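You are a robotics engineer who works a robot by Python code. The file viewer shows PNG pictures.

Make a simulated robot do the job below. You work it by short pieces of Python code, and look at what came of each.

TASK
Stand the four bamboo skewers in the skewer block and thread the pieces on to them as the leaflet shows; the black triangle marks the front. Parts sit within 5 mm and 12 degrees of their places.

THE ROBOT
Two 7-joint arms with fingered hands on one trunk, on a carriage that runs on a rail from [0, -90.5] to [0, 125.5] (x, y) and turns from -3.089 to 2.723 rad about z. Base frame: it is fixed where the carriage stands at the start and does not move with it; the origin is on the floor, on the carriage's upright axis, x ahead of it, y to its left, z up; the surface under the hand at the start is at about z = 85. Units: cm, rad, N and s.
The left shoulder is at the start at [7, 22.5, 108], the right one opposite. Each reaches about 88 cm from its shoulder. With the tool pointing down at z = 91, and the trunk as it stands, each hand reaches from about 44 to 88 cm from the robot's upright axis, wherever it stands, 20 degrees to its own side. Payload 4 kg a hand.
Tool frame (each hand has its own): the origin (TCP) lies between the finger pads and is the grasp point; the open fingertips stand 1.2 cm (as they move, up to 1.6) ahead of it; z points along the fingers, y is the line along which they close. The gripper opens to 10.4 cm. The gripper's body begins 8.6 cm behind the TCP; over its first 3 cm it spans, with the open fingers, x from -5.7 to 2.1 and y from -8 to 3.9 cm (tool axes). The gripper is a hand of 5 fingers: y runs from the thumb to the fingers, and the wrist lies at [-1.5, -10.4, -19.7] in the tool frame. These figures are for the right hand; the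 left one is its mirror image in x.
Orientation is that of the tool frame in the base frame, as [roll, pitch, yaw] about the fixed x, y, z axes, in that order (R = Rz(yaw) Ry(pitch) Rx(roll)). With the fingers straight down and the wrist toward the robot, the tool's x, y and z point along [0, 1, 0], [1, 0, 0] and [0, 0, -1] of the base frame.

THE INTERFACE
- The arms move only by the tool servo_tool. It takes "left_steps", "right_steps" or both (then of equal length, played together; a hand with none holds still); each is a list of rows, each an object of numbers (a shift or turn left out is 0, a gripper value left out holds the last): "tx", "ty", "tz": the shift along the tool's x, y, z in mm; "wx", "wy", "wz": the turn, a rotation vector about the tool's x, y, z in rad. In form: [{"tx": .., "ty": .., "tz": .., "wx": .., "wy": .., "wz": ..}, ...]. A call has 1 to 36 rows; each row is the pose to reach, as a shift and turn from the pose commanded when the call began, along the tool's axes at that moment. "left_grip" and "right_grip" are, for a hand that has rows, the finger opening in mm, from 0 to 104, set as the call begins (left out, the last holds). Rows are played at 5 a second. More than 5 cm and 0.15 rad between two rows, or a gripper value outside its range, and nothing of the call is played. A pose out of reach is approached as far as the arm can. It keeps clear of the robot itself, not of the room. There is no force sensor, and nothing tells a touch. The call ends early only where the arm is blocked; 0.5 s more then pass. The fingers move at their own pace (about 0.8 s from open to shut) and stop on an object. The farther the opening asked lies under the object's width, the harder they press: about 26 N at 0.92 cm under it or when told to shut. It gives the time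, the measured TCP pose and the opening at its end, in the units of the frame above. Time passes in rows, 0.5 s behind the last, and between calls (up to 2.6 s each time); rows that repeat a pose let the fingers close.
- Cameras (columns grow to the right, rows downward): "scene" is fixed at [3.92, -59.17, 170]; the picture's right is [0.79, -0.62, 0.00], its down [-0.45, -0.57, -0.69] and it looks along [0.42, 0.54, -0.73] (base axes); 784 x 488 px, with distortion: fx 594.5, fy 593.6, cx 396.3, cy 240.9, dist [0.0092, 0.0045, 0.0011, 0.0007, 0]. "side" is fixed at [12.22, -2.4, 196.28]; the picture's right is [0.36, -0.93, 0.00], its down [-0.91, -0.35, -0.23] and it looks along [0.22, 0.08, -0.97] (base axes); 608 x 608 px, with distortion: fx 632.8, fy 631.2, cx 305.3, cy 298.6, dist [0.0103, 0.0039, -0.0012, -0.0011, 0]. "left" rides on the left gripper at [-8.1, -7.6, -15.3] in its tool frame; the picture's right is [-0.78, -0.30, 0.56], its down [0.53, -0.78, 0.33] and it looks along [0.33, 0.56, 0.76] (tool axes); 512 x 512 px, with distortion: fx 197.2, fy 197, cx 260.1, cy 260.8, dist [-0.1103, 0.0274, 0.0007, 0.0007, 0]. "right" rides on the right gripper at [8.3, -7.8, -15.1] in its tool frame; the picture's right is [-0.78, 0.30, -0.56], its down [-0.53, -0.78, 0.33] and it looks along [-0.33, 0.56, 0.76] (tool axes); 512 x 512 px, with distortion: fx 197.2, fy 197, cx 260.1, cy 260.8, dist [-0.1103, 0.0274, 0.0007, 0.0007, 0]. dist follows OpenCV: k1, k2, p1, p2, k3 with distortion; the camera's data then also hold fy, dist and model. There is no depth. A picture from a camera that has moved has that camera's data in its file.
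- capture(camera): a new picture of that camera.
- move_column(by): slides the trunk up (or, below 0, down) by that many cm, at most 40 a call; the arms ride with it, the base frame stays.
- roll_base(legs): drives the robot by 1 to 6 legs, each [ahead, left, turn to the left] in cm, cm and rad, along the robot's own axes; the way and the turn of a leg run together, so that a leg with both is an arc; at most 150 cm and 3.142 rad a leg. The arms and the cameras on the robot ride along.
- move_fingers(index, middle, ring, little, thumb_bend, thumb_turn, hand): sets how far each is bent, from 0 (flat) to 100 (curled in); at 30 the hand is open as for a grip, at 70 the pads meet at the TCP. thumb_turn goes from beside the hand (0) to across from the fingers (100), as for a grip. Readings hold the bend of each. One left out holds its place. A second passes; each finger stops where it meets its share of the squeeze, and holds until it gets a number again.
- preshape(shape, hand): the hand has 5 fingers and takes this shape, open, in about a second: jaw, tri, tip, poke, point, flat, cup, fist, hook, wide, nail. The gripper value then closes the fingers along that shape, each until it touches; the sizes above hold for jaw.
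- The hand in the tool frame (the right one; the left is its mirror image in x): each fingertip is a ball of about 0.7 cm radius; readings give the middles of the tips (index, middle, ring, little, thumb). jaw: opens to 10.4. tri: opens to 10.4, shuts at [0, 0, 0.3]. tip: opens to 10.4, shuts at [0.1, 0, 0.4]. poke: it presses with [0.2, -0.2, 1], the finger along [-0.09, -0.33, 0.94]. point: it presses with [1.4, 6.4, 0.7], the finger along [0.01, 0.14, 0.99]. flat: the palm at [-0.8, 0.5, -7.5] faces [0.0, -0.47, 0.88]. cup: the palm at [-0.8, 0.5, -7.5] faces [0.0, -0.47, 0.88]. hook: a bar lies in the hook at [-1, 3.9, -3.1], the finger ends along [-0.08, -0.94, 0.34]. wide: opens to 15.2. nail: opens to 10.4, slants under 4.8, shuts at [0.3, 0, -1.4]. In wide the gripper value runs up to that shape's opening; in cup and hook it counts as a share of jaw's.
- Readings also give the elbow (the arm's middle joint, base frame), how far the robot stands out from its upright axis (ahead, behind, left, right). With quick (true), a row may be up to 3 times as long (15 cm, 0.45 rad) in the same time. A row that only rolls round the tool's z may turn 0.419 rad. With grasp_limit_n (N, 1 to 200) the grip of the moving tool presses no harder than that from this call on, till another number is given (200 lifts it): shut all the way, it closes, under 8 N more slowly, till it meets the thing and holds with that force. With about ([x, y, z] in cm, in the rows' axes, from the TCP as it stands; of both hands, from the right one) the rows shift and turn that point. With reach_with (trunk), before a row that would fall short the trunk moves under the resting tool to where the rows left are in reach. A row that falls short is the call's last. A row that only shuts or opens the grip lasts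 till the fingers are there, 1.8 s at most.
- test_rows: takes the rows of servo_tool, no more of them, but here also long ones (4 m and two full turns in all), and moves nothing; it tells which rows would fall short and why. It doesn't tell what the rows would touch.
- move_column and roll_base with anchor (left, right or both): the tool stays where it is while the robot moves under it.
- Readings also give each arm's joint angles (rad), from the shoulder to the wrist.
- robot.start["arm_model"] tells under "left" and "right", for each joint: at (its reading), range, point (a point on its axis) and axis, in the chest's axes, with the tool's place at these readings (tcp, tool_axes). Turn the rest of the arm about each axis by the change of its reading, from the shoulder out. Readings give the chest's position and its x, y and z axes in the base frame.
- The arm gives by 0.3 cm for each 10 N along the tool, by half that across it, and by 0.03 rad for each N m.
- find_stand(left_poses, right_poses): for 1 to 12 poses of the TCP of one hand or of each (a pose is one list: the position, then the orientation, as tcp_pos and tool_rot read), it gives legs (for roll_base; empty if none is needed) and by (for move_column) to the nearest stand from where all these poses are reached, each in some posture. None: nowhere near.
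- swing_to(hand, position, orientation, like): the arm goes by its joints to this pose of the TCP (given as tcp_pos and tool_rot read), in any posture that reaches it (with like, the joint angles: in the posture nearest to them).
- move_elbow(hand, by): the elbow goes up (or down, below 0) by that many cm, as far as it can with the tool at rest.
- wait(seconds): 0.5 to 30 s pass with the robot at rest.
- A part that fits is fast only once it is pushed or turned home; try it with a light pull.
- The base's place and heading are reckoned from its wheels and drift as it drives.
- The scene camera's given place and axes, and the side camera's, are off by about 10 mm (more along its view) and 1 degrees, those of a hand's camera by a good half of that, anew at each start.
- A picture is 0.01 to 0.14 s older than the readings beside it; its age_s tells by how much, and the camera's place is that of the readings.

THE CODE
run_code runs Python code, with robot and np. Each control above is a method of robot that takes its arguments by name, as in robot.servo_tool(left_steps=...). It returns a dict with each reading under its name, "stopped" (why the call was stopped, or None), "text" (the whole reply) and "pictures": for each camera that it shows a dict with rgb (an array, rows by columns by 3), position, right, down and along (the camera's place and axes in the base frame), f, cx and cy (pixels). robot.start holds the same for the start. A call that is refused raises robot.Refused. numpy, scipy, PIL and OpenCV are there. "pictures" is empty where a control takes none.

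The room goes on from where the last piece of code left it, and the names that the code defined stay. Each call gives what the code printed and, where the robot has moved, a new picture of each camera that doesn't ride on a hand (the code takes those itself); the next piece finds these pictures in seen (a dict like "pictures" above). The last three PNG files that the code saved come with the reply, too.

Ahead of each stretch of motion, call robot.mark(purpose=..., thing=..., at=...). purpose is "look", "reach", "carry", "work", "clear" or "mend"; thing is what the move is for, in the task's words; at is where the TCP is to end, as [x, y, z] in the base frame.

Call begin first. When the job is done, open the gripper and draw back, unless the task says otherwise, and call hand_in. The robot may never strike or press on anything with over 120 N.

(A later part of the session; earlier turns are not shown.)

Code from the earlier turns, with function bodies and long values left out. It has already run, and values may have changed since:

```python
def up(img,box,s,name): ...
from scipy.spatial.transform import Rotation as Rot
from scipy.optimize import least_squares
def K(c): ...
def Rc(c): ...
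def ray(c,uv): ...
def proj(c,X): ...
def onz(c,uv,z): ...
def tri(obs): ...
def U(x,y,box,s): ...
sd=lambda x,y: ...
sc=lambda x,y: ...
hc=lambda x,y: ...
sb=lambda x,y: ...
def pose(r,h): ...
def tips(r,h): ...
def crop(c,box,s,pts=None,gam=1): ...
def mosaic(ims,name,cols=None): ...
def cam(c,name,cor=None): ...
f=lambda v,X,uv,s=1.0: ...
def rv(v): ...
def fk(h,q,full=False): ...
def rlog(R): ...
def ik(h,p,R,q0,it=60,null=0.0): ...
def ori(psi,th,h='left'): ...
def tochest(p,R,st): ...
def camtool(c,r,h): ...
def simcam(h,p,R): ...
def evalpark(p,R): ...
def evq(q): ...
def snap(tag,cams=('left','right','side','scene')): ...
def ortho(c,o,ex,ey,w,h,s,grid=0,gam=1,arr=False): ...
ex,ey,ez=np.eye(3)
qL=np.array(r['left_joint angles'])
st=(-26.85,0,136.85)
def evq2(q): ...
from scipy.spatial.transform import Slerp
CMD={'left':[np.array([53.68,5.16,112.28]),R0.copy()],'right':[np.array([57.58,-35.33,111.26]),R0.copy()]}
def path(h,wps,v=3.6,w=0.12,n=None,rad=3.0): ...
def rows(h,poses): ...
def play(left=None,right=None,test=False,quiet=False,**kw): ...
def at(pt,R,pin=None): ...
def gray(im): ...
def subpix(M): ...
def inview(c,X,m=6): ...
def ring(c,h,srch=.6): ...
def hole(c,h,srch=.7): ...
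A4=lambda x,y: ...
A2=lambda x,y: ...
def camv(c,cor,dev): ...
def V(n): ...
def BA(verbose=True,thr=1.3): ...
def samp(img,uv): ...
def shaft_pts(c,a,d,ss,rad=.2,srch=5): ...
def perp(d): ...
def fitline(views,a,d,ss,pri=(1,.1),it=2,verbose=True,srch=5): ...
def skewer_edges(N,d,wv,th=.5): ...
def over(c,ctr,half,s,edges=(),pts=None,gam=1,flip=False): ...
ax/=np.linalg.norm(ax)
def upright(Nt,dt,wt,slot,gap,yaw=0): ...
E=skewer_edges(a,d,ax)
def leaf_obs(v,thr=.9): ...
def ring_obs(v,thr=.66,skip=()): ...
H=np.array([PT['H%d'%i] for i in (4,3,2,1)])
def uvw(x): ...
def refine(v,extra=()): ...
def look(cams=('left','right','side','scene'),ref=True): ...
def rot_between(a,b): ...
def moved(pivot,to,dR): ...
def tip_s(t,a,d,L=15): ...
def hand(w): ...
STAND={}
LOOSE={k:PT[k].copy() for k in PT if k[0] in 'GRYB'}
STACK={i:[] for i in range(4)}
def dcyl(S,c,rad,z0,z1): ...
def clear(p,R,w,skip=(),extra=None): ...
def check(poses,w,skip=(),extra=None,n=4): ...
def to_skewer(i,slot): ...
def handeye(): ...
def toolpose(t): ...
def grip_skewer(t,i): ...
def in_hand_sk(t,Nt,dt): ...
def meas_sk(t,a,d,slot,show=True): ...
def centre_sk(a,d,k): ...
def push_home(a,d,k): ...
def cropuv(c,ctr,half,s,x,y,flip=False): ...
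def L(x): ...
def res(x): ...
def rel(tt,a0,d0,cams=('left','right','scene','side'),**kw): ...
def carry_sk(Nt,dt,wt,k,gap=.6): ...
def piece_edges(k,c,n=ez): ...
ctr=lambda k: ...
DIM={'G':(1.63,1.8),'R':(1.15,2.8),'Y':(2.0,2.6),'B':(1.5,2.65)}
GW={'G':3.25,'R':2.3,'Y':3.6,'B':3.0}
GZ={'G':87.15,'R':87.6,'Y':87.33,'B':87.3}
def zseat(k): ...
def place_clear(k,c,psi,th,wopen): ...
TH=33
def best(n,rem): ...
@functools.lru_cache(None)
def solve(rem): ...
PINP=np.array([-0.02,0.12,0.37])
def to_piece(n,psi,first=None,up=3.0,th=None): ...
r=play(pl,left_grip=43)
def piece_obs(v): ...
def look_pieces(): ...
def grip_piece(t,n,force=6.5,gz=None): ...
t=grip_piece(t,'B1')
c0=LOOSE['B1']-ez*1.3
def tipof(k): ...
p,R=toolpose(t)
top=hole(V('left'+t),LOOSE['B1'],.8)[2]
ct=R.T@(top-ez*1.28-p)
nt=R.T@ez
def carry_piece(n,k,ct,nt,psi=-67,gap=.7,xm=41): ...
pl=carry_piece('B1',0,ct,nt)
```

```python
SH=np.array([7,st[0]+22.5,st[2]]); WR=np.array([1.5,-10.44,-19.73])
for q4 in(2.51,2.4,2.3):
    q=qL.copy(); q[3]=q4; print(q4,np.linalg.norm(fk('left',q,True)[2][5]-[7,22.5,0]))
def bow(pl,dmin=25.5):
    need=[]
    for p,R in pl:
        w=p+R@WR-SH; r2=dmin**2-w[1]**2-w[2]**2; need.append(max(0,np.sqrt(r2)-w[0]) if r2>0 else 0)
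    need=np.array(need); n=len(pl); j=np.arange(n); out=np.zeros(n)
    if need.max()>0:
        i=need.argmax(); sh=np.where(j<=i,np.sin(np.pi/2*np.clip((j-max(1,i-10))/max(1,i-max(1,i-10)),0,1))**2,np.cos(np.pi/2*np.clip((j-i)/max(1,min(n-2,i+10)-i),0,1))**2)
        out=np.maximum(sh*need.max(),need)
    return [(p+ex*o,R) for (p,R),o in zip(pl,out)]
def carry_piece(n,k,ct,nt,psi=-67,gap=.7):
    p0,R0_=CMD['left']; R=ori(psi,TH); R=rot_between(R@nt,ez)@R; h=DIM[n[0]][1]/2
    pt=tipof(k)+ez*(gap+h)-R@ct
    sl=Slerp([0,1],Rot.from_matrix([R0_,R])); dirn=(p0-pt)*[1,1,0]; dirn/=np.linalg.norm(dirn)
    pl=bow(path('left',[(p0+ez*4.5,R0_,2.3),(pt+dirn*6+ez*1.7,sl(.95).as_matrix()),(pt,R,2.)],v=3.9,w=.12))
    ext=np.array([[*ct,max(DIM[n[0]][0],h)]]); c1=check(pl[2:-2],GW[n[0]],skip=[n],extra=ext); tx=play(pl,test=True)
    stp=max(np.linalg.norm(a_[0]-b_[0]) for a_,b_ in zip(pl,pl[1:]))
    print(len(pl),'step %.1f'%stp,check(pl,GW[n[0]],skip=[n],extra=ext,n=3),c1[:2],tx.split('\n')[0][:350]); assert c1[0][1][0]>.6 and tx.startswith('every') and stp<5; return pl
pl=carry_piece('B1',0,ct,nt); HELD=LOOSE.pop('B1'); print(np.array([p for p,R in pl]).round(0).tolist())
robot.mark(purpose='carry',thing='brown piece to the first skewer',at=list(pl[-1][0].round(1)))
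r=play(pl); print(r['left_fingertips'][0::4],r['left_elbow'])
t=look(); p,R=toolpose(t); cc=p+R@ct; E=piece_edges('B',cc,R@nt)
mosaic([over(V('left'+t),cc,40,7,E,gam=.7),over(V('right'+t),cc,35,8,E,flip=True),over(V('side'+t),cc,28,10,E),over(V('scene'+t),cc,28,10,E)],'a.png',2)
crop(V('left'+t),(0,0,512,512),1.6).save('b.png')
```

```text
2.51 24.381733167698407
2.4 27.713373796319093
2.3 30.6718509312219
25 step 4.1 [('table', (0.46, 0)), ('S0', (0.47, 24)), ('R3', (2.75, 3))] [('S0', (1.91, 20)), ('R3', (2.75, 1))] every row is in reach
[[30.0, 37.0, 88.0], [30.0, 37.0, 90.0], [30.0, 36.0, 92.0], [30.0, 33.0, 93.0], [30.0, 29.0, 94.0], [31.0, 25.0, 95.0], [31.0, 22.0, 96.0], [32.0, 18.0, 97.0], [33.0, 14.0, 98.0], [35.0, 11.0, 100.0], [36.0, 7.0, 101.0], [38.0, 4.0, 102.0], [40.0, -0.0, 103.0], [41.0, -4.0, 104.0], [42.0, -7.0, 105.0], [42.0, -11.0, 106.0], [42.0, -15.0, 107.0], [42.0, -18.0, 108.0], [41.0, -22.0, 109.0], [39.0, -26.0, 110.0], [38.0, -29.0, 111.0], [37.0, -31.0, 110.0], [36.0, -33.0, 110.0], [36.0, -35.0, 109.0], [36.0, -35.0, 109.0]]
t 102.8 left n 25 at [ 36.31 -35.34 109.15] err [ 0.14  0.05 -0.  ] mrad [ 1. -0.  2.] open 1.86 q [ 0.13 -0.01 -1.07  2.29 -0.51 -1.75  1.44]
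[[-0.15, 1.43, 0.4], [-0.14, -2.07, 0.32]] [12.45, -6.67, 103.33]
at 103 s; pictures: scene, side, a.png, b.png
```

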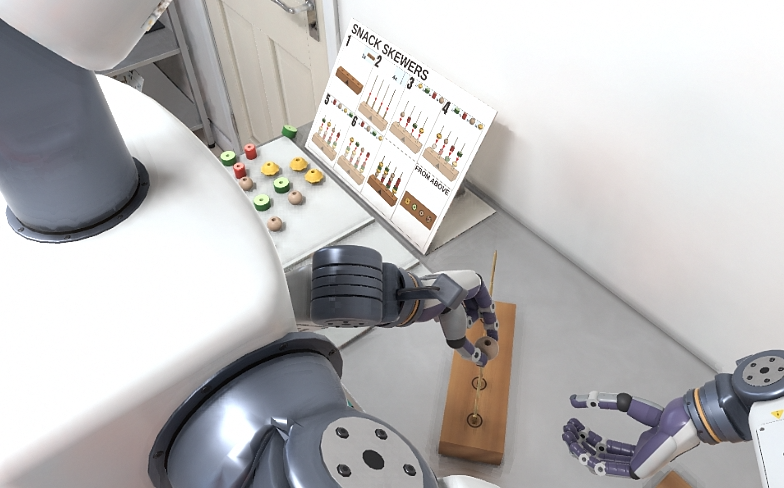

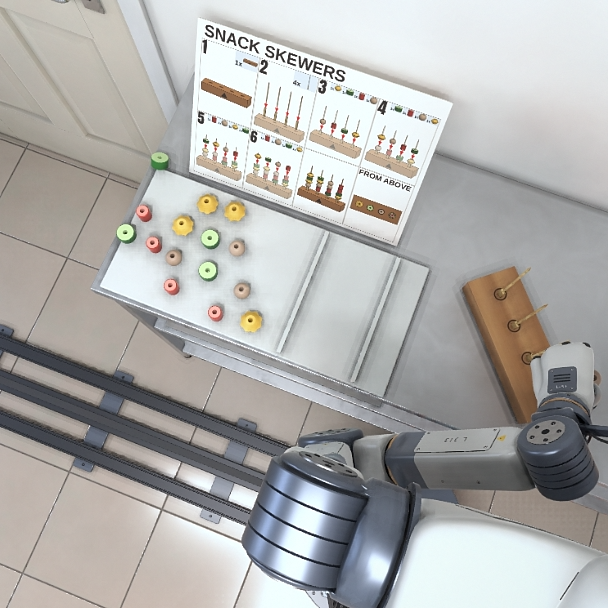

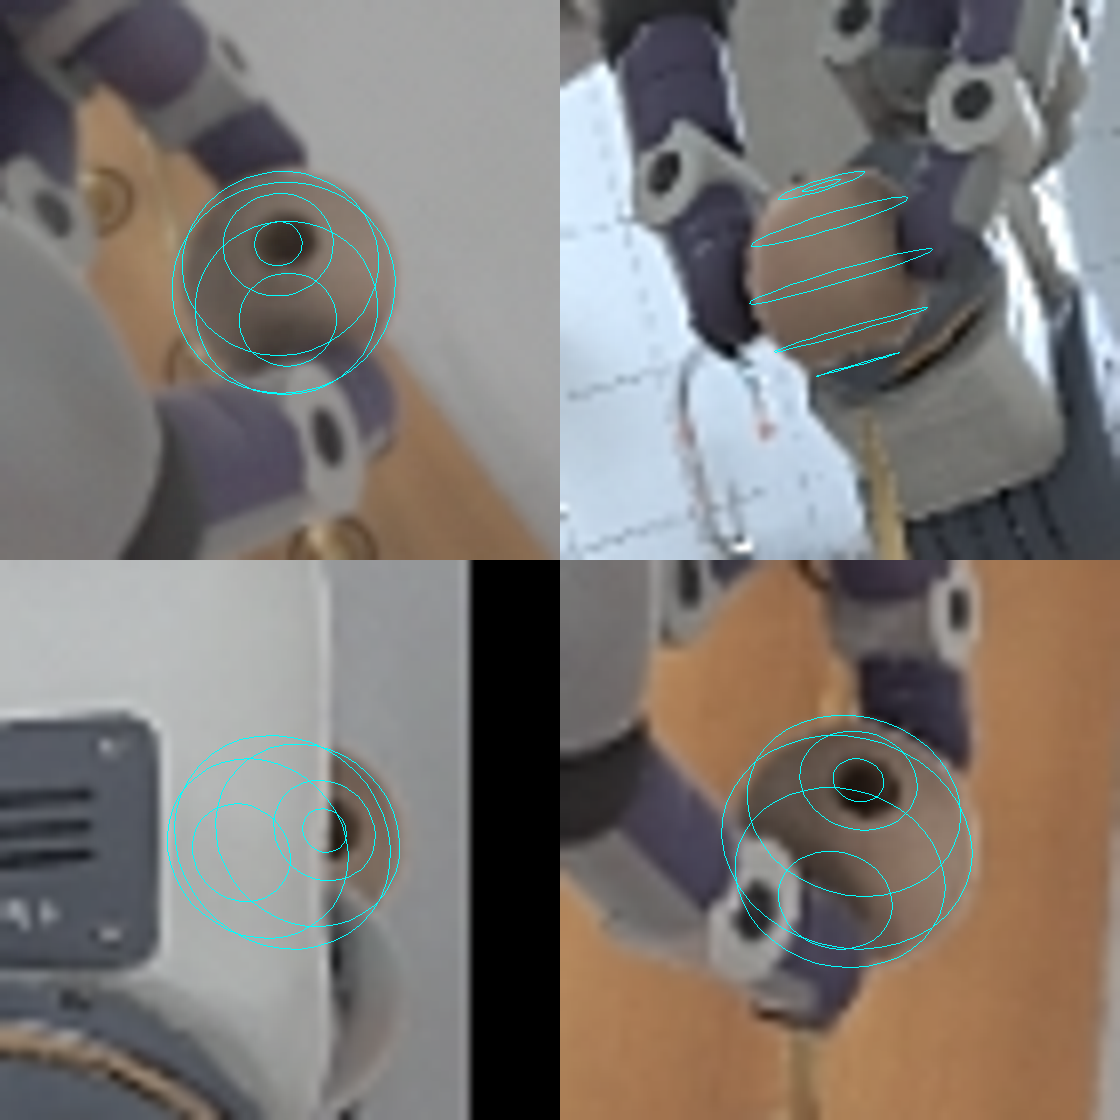

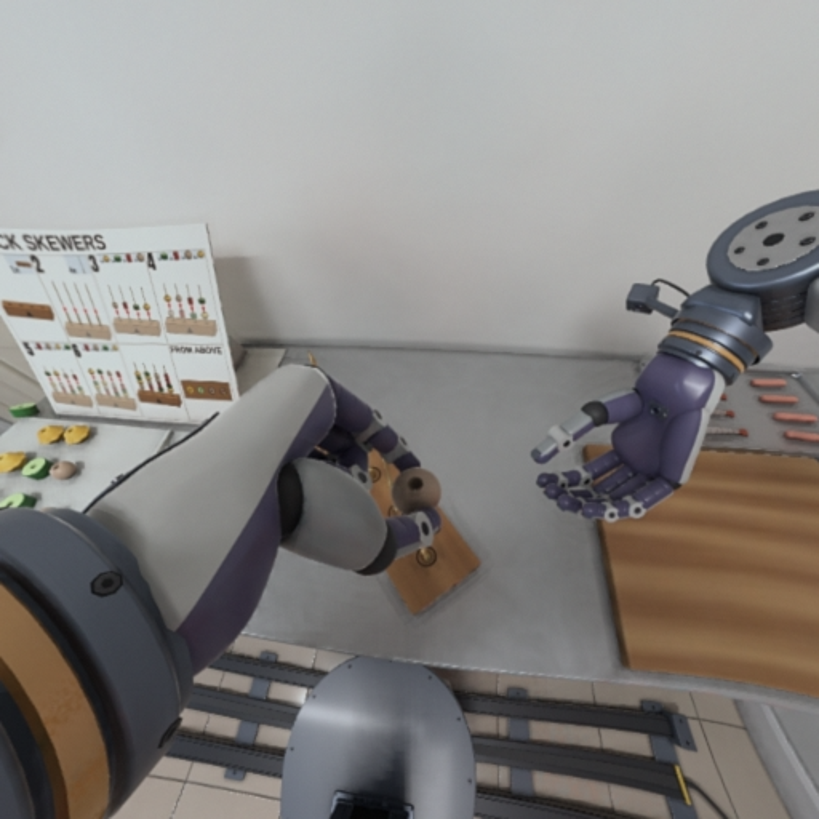

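```python
from scipy.spatial import ConvexHull
from scipy.ndimage import gaussian_filter1d
PROF={'G':[(-.9,1.62),(.9,1.62)],'R':[(-1.4,1.15),(1.4,1.15)],'B':[(z,np.sqrt(1.5**2-z*z)) for z in(-1.3,-1.1,-.85,-.55,-.2,.2,.55,.85,1.1,1.3)],'Y':[(-1.3,.75),(-.95,1.15),(0,1.92),(.95,1.15),(1.3,.75)]}
def is_col(c,rgb):
    r_,g_,b_=rgb/(rgb.sum()+1e-6)
    if c=='G': return g_>max(r_,b_)+.025
    if c=='R': return r_>g_+.07 and abs(g_-b_)<.06
    if c=='Y': return r_>b_+.17 and g_>b_+.12
    return r_>b_+.045 and r_>g_+.02 and g_>b_ and r_<b_+.21
AN=np.linspace(0,2*np.pi,72,endpoint=False)
def surf(c,ctr_,n):
    e1=np.cross(n,ax); e1/=np.linalg.norm(e1); e2=np.cross(n,e1); cir=np.cos(AN)[:,None]*e1+np.sin(AN)[:,None]*e2
    return np.vstack([ctr_+n*z+cir*r_ for z,r_ in PROF[c]])
def sil_edges(cm,c,ctr_,n,srch=3.):
    if not inview(cm,ctr_,12): return None
    uv=proj(cm,surf(c,ctr_,n)); hv=ConvexHull(uv).vertices; out=[]; c0=uv.mean(0); o=np.arange(-srch-2,srch+2.01,.1)
    last=None
    for i,j in zip(hv,np.roll(hv,-1)):
        seg=uv[j]-uv[i]; L_=np.linalg.norm(seg); nn=np.array([seg[1],-seg[0]])/L_; nn*=np.sign(nn@(uv[i]-c0))
        for f_ in np.arange(.5,max(1,L_/1.5))/max(1,L_/1.5):
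            m=uv[i]+seg*min(f_,1)
            if last is not None and np.linalg.norm(m-last)<1.3: continue
            last=m; pr=samp(cm['rgb'],m+o[:,None]*nn); g=np.linalg.norm(gaussian_filter1d(pr,5,axis=0,order=1),axis=1)*10
            for q in sorted([q for q in range(20,len(o)-20) if g[q]>=g[q-1] and g[q]>g[q+1] and g[q]>9],key=lambda q:-g[q]):
                ins,outs=pr[q-17],pr[q+17]
                if is_col(c,ins) and not (is_col(c,outs) and c!='B') and not (outs[2]>outs[1]+3 and outs.sum()<330 and outs[0]>=outs[1]-1):
                    out.append((i,j,min(f_,1),nn,m+o[q]*nn)); break
    return out
def hole_n(cm,h,srch=.6,rad=.33):
    o=hole(cm,h,srch); return o if o and o[1]>.8 else None
def fit_piece(t,c,c0,n0,cams=('left','right','scene','side'),pri=(.3,.1),verbose=True):
    hh=PROF[c][-1][0]; e1,e2=perp(n0); x=np.zeros(5)
    def L(x): n=n0+x[3]*e1+x[4]*e2; return c0+x[:3],n/np.linalg.norm(n)
    for it in range(3):
        cc,n=L(x); D=[]
        for v in cams:
            cm=V(v+t); ed=sil_edges(cm,c,cc,n,3.5 if it==0 else 1.6) if v!='side' else None
            ho=hole_n(cm,cc+n*hh,.7 if it==0 else .3) if v!='right' else None
            D.append((v,cm,ed,ho))
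        def res(x):
            cc,n=L(x); S=surf(c,cc,n); o=[x[:3]/pri[0],x[3:]/pri[1]]
            for v,cm,ed,ho in D:
                if ed:
                    I=np.array([e[0] for e in ed]);J=np.array([e[1] for e in ed]);F=np.array([[e[2]] for e in ed])
                    u=proj(cm,S[I]*(1-F)+S[J]*F); o.append(((u-np.array([e[4] for e in ed]))*np.array([e[3] for e in ed])).sum(1)/(1.2 if c=='Y' else .6))
                if ho: o.append((proj(cm,cc+n*hh)[0]-ho[0])/.25)
            return np.concatenate(o)
        x=least_squares(res,x,loss='cauchy',f_scale=1.5).x
    cc,n=L(x)
    if verbose: print('fit',[(v,len(ed) if ed else 0,None if ho is None else (proj(cm,cc+n*hh)[0]-ho[0]).round(1).tolist()) for v,cm,ed,ho in D],'shift',x[:3])
    return cc,n,D
def stand_now(t,k,cams=('left','right','side'),hi=13.6):
    lo=max(1,zseat(k)-91.78+1); a0,d0=STAND[k]
    a,d,_=fitline([V(c+t) for c in cams],a0,d0,np.arange(lo,hi,.25),pri=(.04,.012),verbose=False,srch=4); return a,d
def show_piece(t,c,cc,n,D=None,k=None):
    E=piece_edges(c,cc,n); E=[E[0],E[-2],E[-1],piece_edges(c,cc,-n)[-1]]+([E[len(E)//2-1]] if c in 'BY' else [])
    if k is not None: E.append((tipof(k)-STAND[k][1]*3,tipof(k)))
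    pts=lambda v:None if D is None else [e[4] for d_ in D if d_[0]==v and d_[2] for e in d_[2]][::2]
    mosaic([over(V('left'+t),cc,30,8,E,gam=.7),over(V('right'+t),cc,30,8,E,flip=True),over(V('scene'+t),cc,24,10,E)],'a.png')
cc,n,D=fit_piece(t,'B',cc,R@nt); print('in hand',R.T@(cc-p),R.T@n,'was',ct,nt)
a,d=stand_now(t,0); print('tip now',uvw(a+d*15-H[0]),'before',uvw(tipof(0)-H[0]))
print('bore mouth - tip',uvw(cc-n*1.3-tipof(0)),'tilt',np.degrees(uvw(n)[:2]))
show_piece(t,'B',cc,n,D,0)
```

```text
fit [('left', 43, [0.0, 0.0]), ('right', 32, None), ('scene', 24, [0.2, -0.5]), ('side', 0, None)] shift [ 0.12 -0.07  0.03]
in hand [ 0.05 -0.07  0.38] [-0.53 -0.06 -0.85] was [ 0.16 -0.15  0.35] [-0.55  0.   -0.84]
tip now [-0.43  0.02 16.99] before [-0.43  0.01 16.98]
bore mouth - tip [0.22 0.13 0.74] tilt [-1.98 -3.18]
at 103 s; pictures: a.png
```

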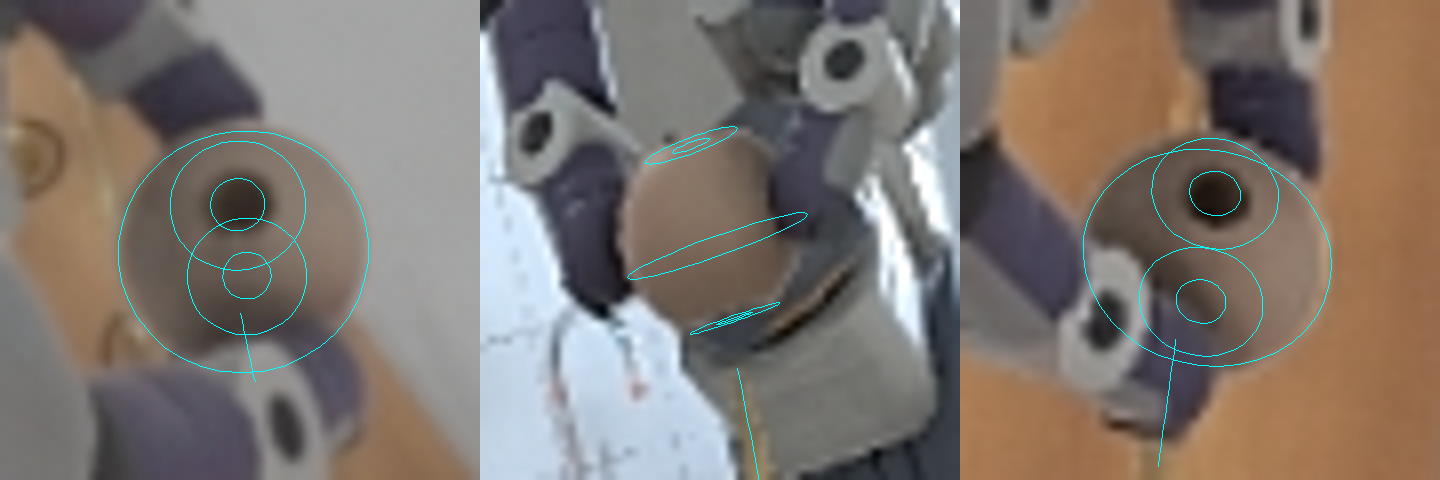

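```python
def thread_start(t,c,k,cc,n,depth=1.4):
    hh=PROF[c][-1][0]; tp=tipof(k); d=STAND[k][1]; dR=rot_between(n,d); mouth=cc-n*hh
    robot.mark(purpose='work',thing='thread the piece on to the skewer',at=list((np.array([*H[k][:2],zseat(k)+hh])+CMD['left'][0]-cc).round(1)))
    zs=[.45,.25,-.1,-.5,-.95,-depth]; p,R=toolpose(t); ct,nt=R.T@(cc-p),R.T@n
    r=play([moved(mouth,tp+d*z,dR) for z in zs]); print(r['left_fingertips'][0::4])
    t=look(); p,R=toolpose(t); cc,n,D=fit_piece(t,c,p+R@ct,R@nt); a,d=stand_now(t,k,hi=12.5)
    print('moved in hand',R.T@(cc-p)-ct,'turned %.1f'%np.degrees(np.arccos(np.clip((R.T@n)@nt,-1,1))),'mouth z under tip %.2f'%(tp[2]-(cc-n*hh)[2]),'centre off shaft',uvw(cc-(a+d*(cc[2]-a[2])/d[2]))[:2],'lean',np.degrees(uvw(d)[:2]),'tilt',np.degrees(uvw(n)[:2]))
    STAND[k]=(a,d); show_piece(t,c,cc,n,D,k); return t,cc,n
t,cc,n=thread_start(t,'B',0,cc,n)
```

```text
t 104.3 left n 6 at [ 35.99 -35.14 107.08] err [-0.05  0.14  0.07] mrad [ 1. -2.  3.] open 1.97 q [ 0.09  0.02 -1.03  2.28 -0.46 -1.68  1.47]
[[-0.01, 1.54, 0.33], [-0.07, -2.02, 0.26]]
fit [('left', 45, [0.0, 0.0]), ('right', 25, None), ('scene', 24, [0.3, -0.5]), ('side', 0, [-0.4, 0.2])] shift [0.08 0.07 0.03]
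moved in hand [ 0.01  0.1  -0.05] turned 0.5 mouth z under tip 1.32 centre off shaft [-0.13  0.12] lean [-1.54 -0.35] tilt [-1.95 -0.46]
at 104 s; pictures: scene, side, a.png
```

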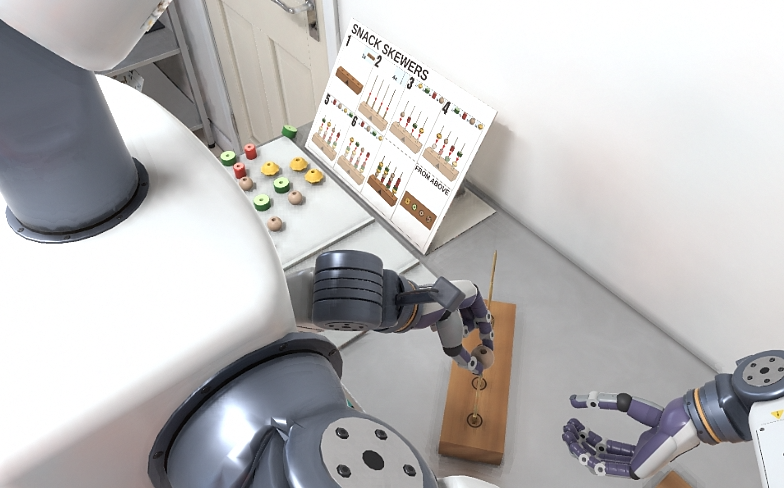

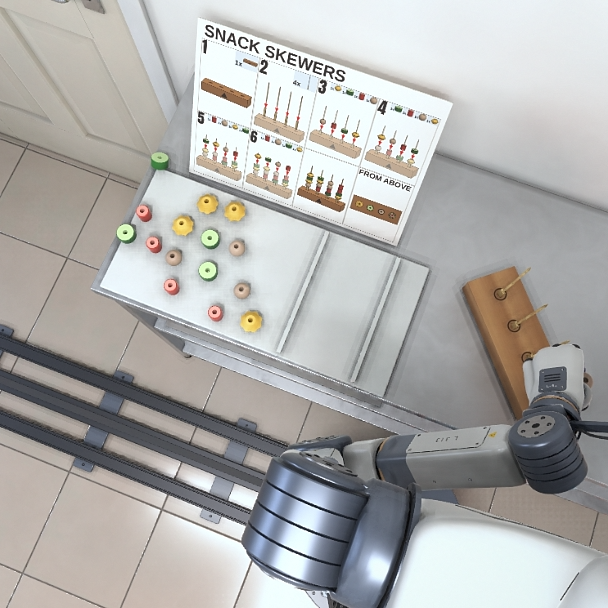

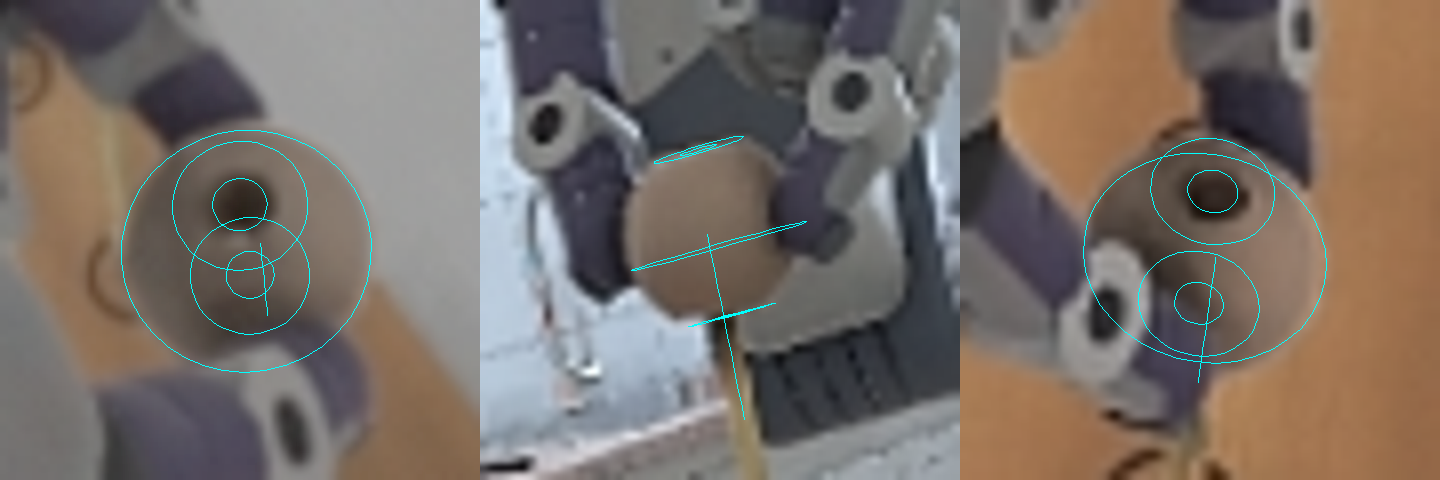

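```python
def slide_down(t,c,k,cc,n,gap=.08):
    hh=PROF[c][-1][0]; a,d=STAND[k]; zc=zseat(k)+hh+gap; on=lambda z:a+d*(z-a[2])/d[2]
    p,R=toolpose(t); ct,nt=R.T@(cc-p),R.T@n; I=np.eye(3); dR=rot_between(n,d)
    pl=path('left',[moved(cc,on(cc[2]-1.5),dR)+(1.2,),moved(cc,on(zc+1.),dR)+(1.7,),moved(cc,on(zc),dR)+(.7,)])
    tx=play(pl,test=True); c1=check(pl,GW[c],skip=['S%d'%k],n=2); print(c1,tx.split('\n')[0][:200]); assert tx.startswith('every') and c1[0][1][0]>.15
    r=play(pl); print(r['left_fingertips'][0::4])
    t=look(); p,R=toolpose(t); cc,n,D=fit_piece(t,c,p+R@ct,R@nt)
    print('moved in hand',R.T@(cc-p)-ct,'bottom over seat %.2f'%(cc[2]-hh-zseat(k)),'centre off shaft',uvw(cc-on(cc[2]))[:2],'tilt',np.degrees(uvw(n)[:2]))
    E=piece_edges(c,cc,n); E=[E[0],E[-2]]
    mosaic([over(V('left'+t),cc,40,6,E,gam=.7),over(V('right'+t),cc,(60,40),6,E,flip=True,gam=.8)],'a.png'); return t,cc,n
DIM['B']=(1.5,2.6)
t,cc,n=slide_down(t,'B',0,cc,n)
```

```text
[('S1', (1.02, 10)), ('block', (2.49, 10))] every row is in reach
t 106.8 left n 11 at [ 36.41 -35.7   93.51] err [ 0.08 -0.01  0.07] mrad [ 1. -2.  3.] open 2.03 q [-0.01  0.15 -1.04  1.98 -0.5  -1.28  1.69]
[[-0.01, 1.54, 0.33], [-0.07, -2.02, 0.26]]
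fit [('left', 31, None), ('right', 22, None), ('scene', 27, None), ('side', 0, None)] shift [-0.03 -0.01 -0.06]
moved in hand [ 0.03 -0.03  0.05] bottom over seat 0.08 centre off shaft [ 0.06 -0.02] tilt [ 0.74 -6.35]
at 107 s; pictures: scene, side, a.png
```

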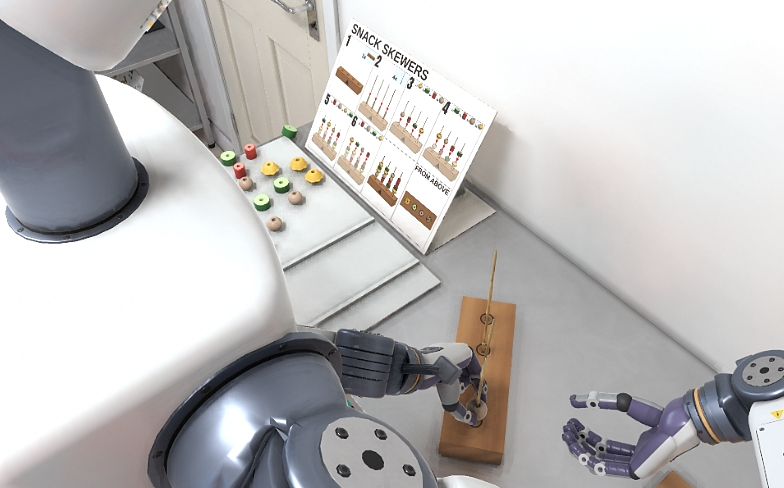

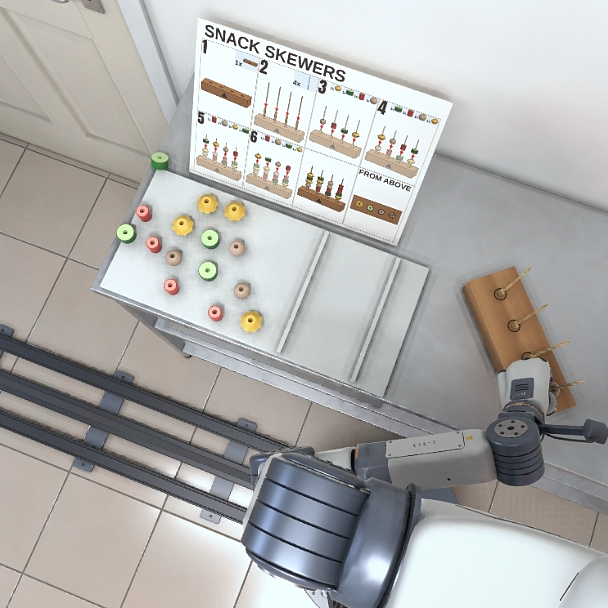

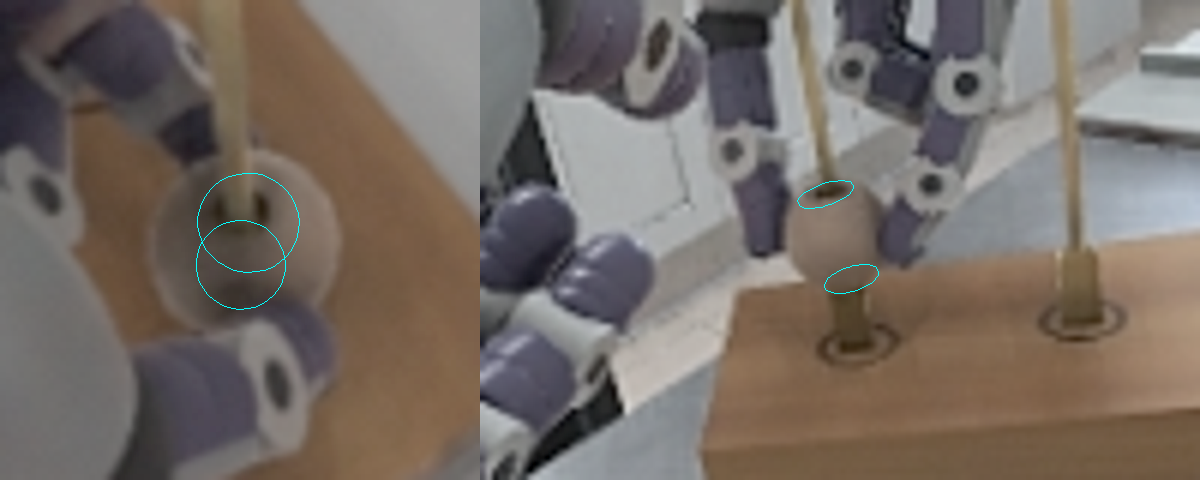

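```python
NAME={'B':'brown piece','R':'red piece','G':'green piece','Y':'yellow piece'}
def refresh(t):
    """re-find the loose pieces in the side picture; say so if one is not where it was"""
    cs=V('side'+t); bad=[]
    for k in LOOSE:
        o=hole(cs,LOOSE[k],.5)
        if not o or o[1]<.85 or np.linalg.norm(o[2]-LOOSE[k])>.25: bad.append(k)
    return bad
def go_piece(n,psi,wrel,up=3.0,Rp=None,g=None):
    p,R=CMD['left']; Rp=ori(psi,TH) if Rp is None else Rp; g=np.array([*LOOSE[n][:2],GZ[n[0]]]) if g is None else g
    u=R[:,2]*[1,1,0]; u/=np.linalg.norm(u)
    mid=Slerp([0,1],Rot.from_matrix([R,Rp]))(.93).as_matrix()
    w1=p-u*4.6+ez*1.2; w2=at(g+ez*(up+3.2),mid,PINP); dirn=(w1-w2)*[1,1,0]; w2=w2+dirn/np.linalg.norm(dirn)*1.5
    pl=[(p,R)]+bow(path('left',[(w1,R,2.),(w2,mid),(at(g+ez*up,Rp,PINP),Rp,1.9)],v=4.2,w=.13))
    c0_,c1=check(pl[:4],wrel,n=3),check(pl[4:],wrel,n=3); tx=play(pl,test=True); print(len(pl),c0_,c1,tx.split('\n')[0][:300])
    assert c0_[0][1][0]>0.05 and c1[0][1][0]>.35 and tx.startswith('every')
    robot.mark(purpose='reach',thing=NAME[n[0]],at=list(at(g,Rp,PINP).round(1)))
    r=play(pl,left_grip=round(wrel*10)); return look_pieces()
def grip_piece(t,n,force=6.5,extra=1.2):
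    p,R=toolpose(t); o=hole(V('left'+t),LOOSE[n],.8); assert o and o[1]>.8 and np.linalg.norm(o[2]-LOOSE[n])<.4,o
    g=np.array([*(.6*o[2][:2]+.4*LOOSE[n][:2]),GZ[n[0]]]); dl=g-(p+R@PINP); print('delta',dl); assert np.linalg.norm(dl[:2])<.7
    pc,Rc_=CMD['left']; pl=[(pc+dl*np.array([a_,a_,b_]),Rc_) for a_,b_ in[(.7,.25),(1,.7),(1,1)]]; w=GW[n[0]]+extra
    c1=check(pl,w,skip=[n],n=3); print(c1); assert c1[0][1][0]>.1
    play(pl,left_grip=round(w*10))
    r=play([tuple(CMD['left'])],left_grip=0,grasp_limit_n=force); T=np.array(r['left_fingertips'])[[0,4]]; print(T.tolist(),'dist %.2f'%np.linalg.norm(T[0]-T[1]))
    top=LOOSE.pop(n); t=look_pieces(); c=n[0]; p,R=toolpose(t)
    c0=top-ez*PROF[c][-1][0]+R[:,1]*(T[:,1].mean()+.1)
    cc,nn,D=fit_piece(t,c,c0,ez,cams=('left','side','scene'),pri=(.2,.06)); print('on mat: moved',cc-(top-ez*PROF[c][-1][0]),'tilt',np.degrees(nn[:2]))
    E=piece_edges(c,cc,nn); mosaic([over(V('left'+t),cc,36,6,E[:1]+E[-2:],gam=.7),over(V('side'+t),cc,24,9)],'b.png')
    return t,R.T@(cc-p),R.T@nn
STACK[0].append('B1'); print('not found in side view',refresh(t))
t=go_piece('R4',-40,3.8)
t,ct,nt=grip_piece(t,'R4'); print(ct,nt)
mosaic([over(V('right'+t),H[1]+ez*8,(100,75),4,flip=True)],'a.png')
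```

```text
not found in side view []
20 [('S0', (0.32, 1)), ('S1', (0.82, 1)), ('block', (2.46, 0))] [('R4', (1.56, 15)), ('Y4', (2.9, 15)), ('block', (3.83, 0))] every row is in reach
t 112.2 left n 20 at [29.06 21.73 90.93] err [-0.16  0.08  0.03] mrad [-1. -2. -3.] open 3.82 q [-1.09  0.75  0.41  1.95  0.19 -0.27  1.61]
delta [-0.03 -0.07 -3.01]
[('table', (0.83, 2)), ('Y4', (2.29, 1)), ('G4', (3.12, 2))]
t 113.1 left n 3 at [29.18 21.44 87.97] err [-0.   -0.14  0.08] mrad [-0. -2. -4.] open 3.34 q [-1.    0.72  0.34  1.86  0.16 -0.23  1.58]
t 114.5 left n 1 at [29.16 21.43 88.  ] err [-0.02 -0.15  0.11] mrad [ 0.  1. -2.] open 1.87 q [-1.    0.72  0.34  1.87  0.16 -0.23  1.58]
[[0.11, 1.65, 0.4], [-0.04, -1.72, 0.26]] dist 3.38
fit [('left', 30, [0.1, -0.1]), ('side', 0, [0.3, 0.3]), ('scene', 0, None)] shift [-0.16 -0.08  0.1 ]
on mat: moved [-0.12 -0.03  0.1 ] tilt [1.33 0.64]
[0.18 0.11 0.45] [-0.55  0.02 -0.83]
at 114 s; pictures: scene, side, b.png, a.png
```

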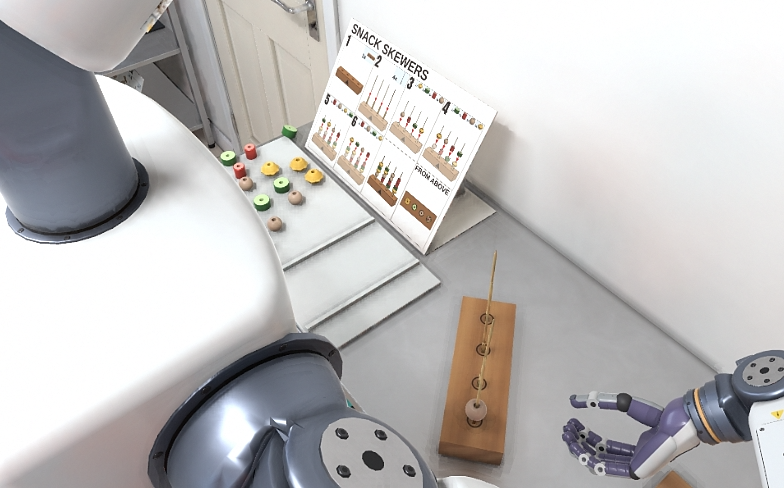

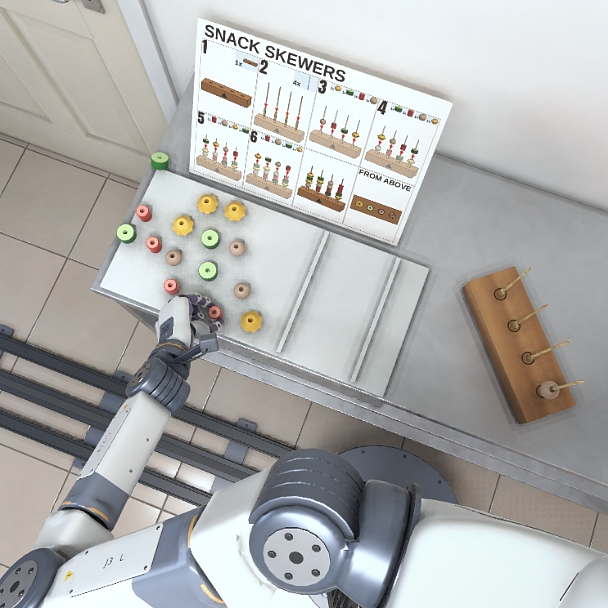

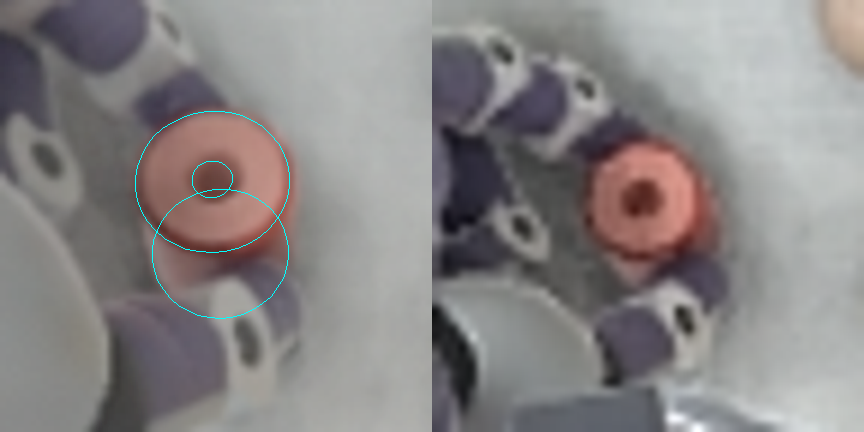

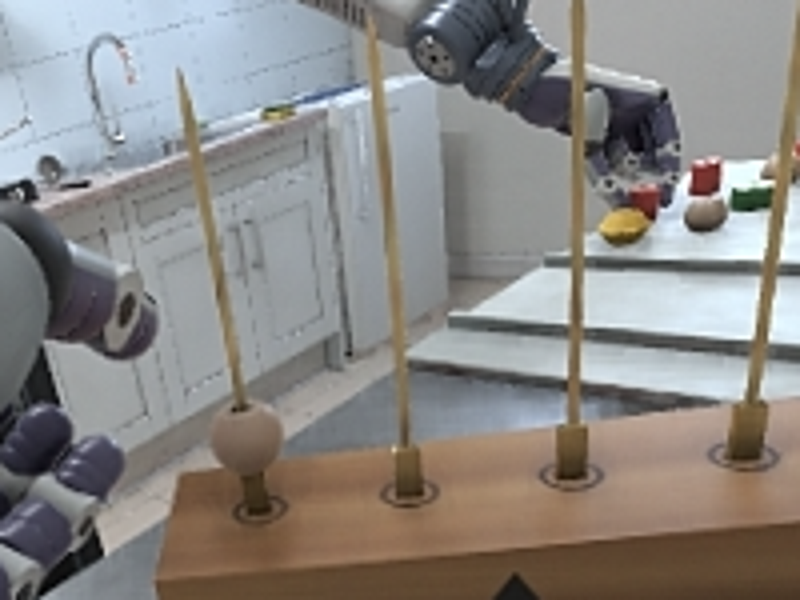

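```python
def hover(t,n,k,ct,nt,psi=-67):
    c=n[0]; STAND[k]=stand_now(t,k,('right','side')); print('skewer lean',np.degrees(uvw(STAND[k][1])[:2]),'foot',uvw(STAND[k][0]-H[k]))
    pl=carry_piece(n,k,ct,nt,psi)
    robot.mark(purpose='carry',thing='%s to skewer %d'%(NAME[c],k+1),at=list(pl[-1][0].round(1)))
    r=play(pl); print(r['left_fingertips'][0::4])
    t=look(); p,R=toolpose(t); cc,nn,D=fit_piece(t,c,p+R@ct,R@nt); old=tipof(k); STAND[k]=stand_now(t,k)
    print('in hand',R.T@(cc-p),R.T@nn,'tip changed',uvw(tipof(k)-old)[:2],'bore mouth - tip',uvw(cc-nn*PROF[c][-1][0]-tipof(k)),'tilt',np.degrees(uvw(nn)[:2]))
    show_piece(t,c,cc,nn,D,k); return t,cc,nn
t,cc,nn=hover(t,'R4',1,ct,nt)
```

```text
skewer lean [1.58 0.02] foot [ 0.06 -0.03  2.  ]
21 step 4.0 [('S1', (0.65, 20)), ('table', (0.74, 0)), ('Y4', (2.51, 0))] [('S1', (1.79, 16)), ('Y4', (3.15, 1))] every row is in reach
t 119.1 left n 21 at [ 41.02 -32.45 109.39] err [-0.05 -0.13  0.07] mrad [ 4. -1. -1.] open 1.74 q [ 0.23  0.08 -0.95  2.29 -0.34 -1.69  1.45]
[[0.11, 1.65, 0.4], [-0.04, -1.72, 0.26]]
fit [('left', 30, [0.1, -0.2]), ('right', 36, None), ('scene', 28, [-0.1, -0.2]), ('side', 0, None)] shift [ 0.1  -0.05 -0.03]
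in hand [0.13 0.18 0.52] [-0.54 -0.02 -0.84] tip changed [ 0.06 -0.01] bore mouth - tip [ 0.06 -0.06  0.68] tilt [-1.7  -2.18]
at 119 s; pictures: scene, side, a.png
```

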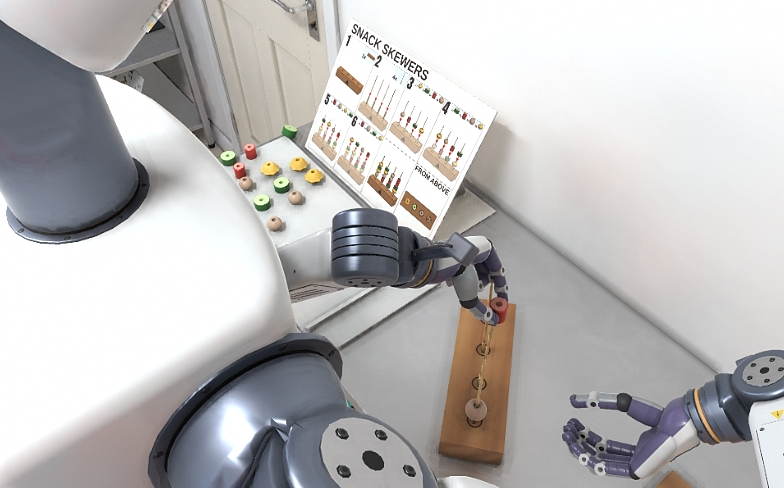

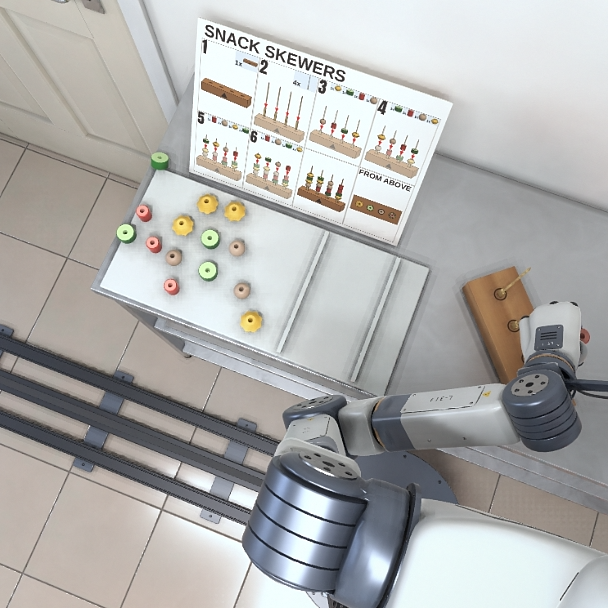

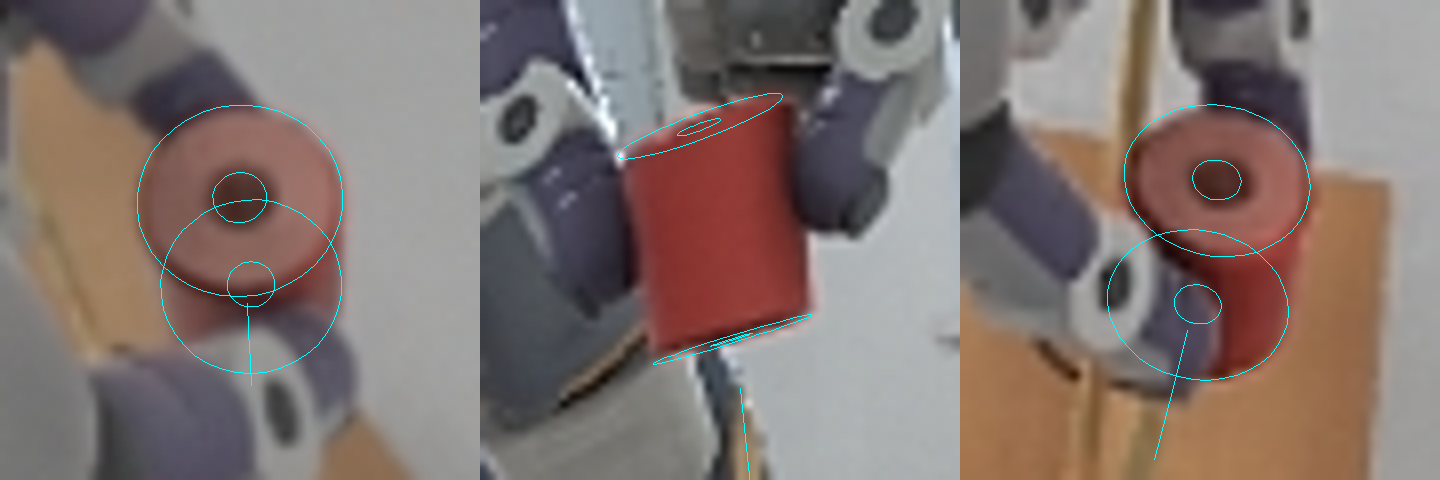

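```python
def thread(t,n,k,cc,nn):
    c=n[0]; hh=PROF[c][-1][0]; p,R=toolpose(t); ct=R.T@(cc-p)
    assert np.linalg.norm((cc-nn*hh-tipof(k))[:2])<.7 and nn[2]>.985
    t,cc,nn=thread_start(t,c,k,cc,nn); p,R=toolpose(t); a,d=STAND[k]
    assert np.linalg.norm(R.T@(cc-p)-ct)<.3 and np.linalg.norm((cc-(a+d*(cc[2]-a[2])/d[2]))[:2])<.33, 'check entry'
    t,cc,nn=slide_down(t,c,k,cc,nn); assert abs(cc[2]-hh-zseat(k))<.45, 'check seat'
    STACK[k].append(n); return t
t=thread(t,'R4',1,cc,nn); print('not found in side view',refresh(t))
```

```text
t 120.7 left n 6 at [ 41.21 -32.25 107.36] err [ 0.04 -0.    0.11] mrad [ 3.  3. -3.] open 1.74 q [ 0.23  0.08 -0.92  2.24 -0.29 -1.7   1.44]
[[0.11, 1.65, 0.4], [-0.04, -1.72, 0.26]]
fit [('left', 29, [-0.0, -0.3]), ('right', 35, None), ('scene', 29, [0.4, -0.1]), ('side', 0, None)] shift [ 0.02  0.04 -0.06]
moved in hand [0.05 0.04 0.04] turned 1.0 mouth z under tip 1.47 centre off shaft [ 0.02 -0.  ] lean [1.66 0.04] tilt [ 2.75 -0.18]
[('S2', (0.79, 2)), ('S0', (1.71, 10))] every row is in reach
t 123.3 left n 11 at [ 40.93 -31.93  93.91] err [ 0.03 -0.    0.09] mrad [ 2.  4. -1.] open 1.74 q [ 0.06  0.22 -0.96  1.99 -0.38 -1.26  1.63]
[[0.11, 1.65, 0.4], [-0.04, -1.72, 0.26]]
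fit [('left', 13, None), ('right', 22, None), ('scene', 17, None), ('side', 0, None)] shift [ 0.06 -0.08  0.03]
moved in hand [-0.1   0.02  0.03] bottom over seat 0.13 centre off shaft [-0.04  0.06] tilt [-1.15 -0.11]
not found in side view []
at 123 s; pictures: scene, side, a.png
```

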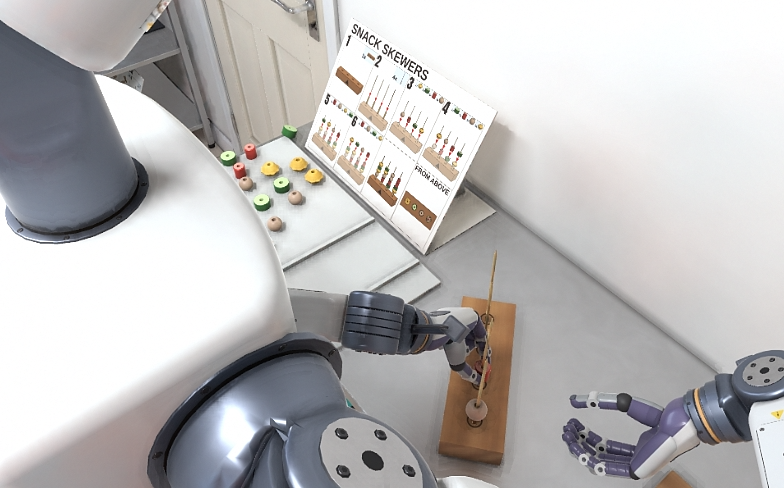

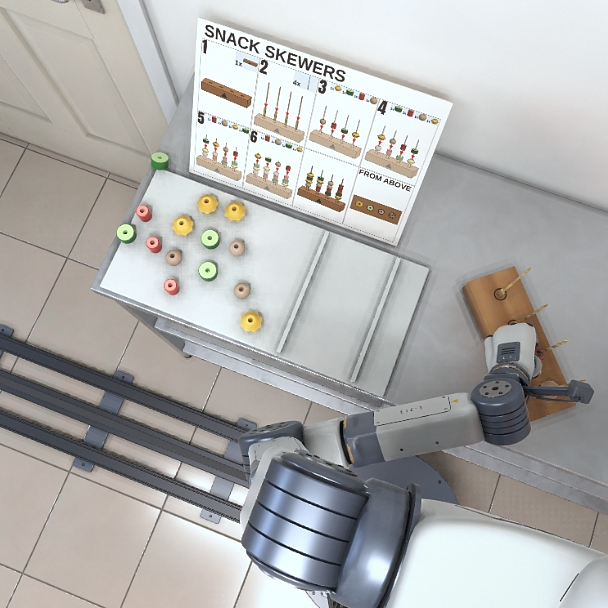

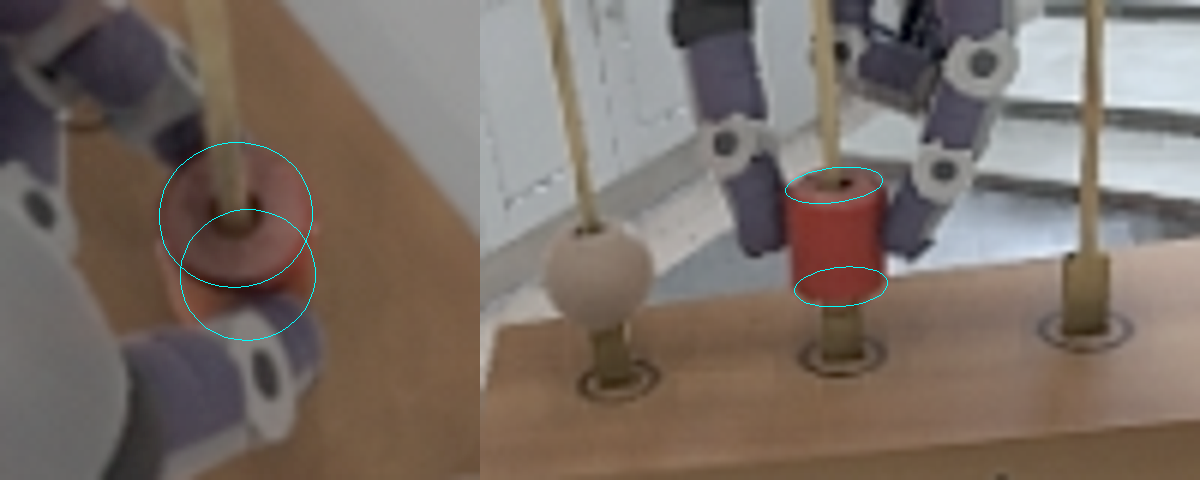

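```python
t=go_piece('G2',-50,3.3)
t,ct,nt=grip_piece(t,'G2'); print(ct,nt)
```

```text
24 [('S1', (0.51, 1)), ('S2', (0.95, 0)), ('S0', (1.36, 0))] [('G2', (1.71, 19)), ('R1', (2.56, 19)), ('R2', (2.84, 19))] every row is in reach
t 128.3 left n 24 at [37.88 26.56 93.86] err [  0.52 -16.38   3.41] mrad [  2.   7. -78.] open 3.16 q [-1.17  1.27  0.41  1.7  -0.12  0.    2.23]
Traceback (most recent call last):
  File "code78", line 3, in <module>
    t,ct,nt=grip_piece(t,'G2'); print(ct,nt)
            ~~~~~~~~~~^^^^^^^^
  File "code75", line 21, in grip_piece
    p,R=toolpose(t); o=hole(V('left'+t),LOOSE[n],.8); assert o and o[1]>.8 and np.linalg.norm(o[2]-LOOSE[n])<.4,o
                                                             ^^^^^^^^^^^^^^^^^^^^^^^^^^^^^^^^^^^^^^^^^^^^^^^^^^
AssertionError: (array([143.92, 292.5 ]), 0.24501696228981018, array([36.92, 43.18, 87.87]))
at 128 s; pictures: scene, side
```

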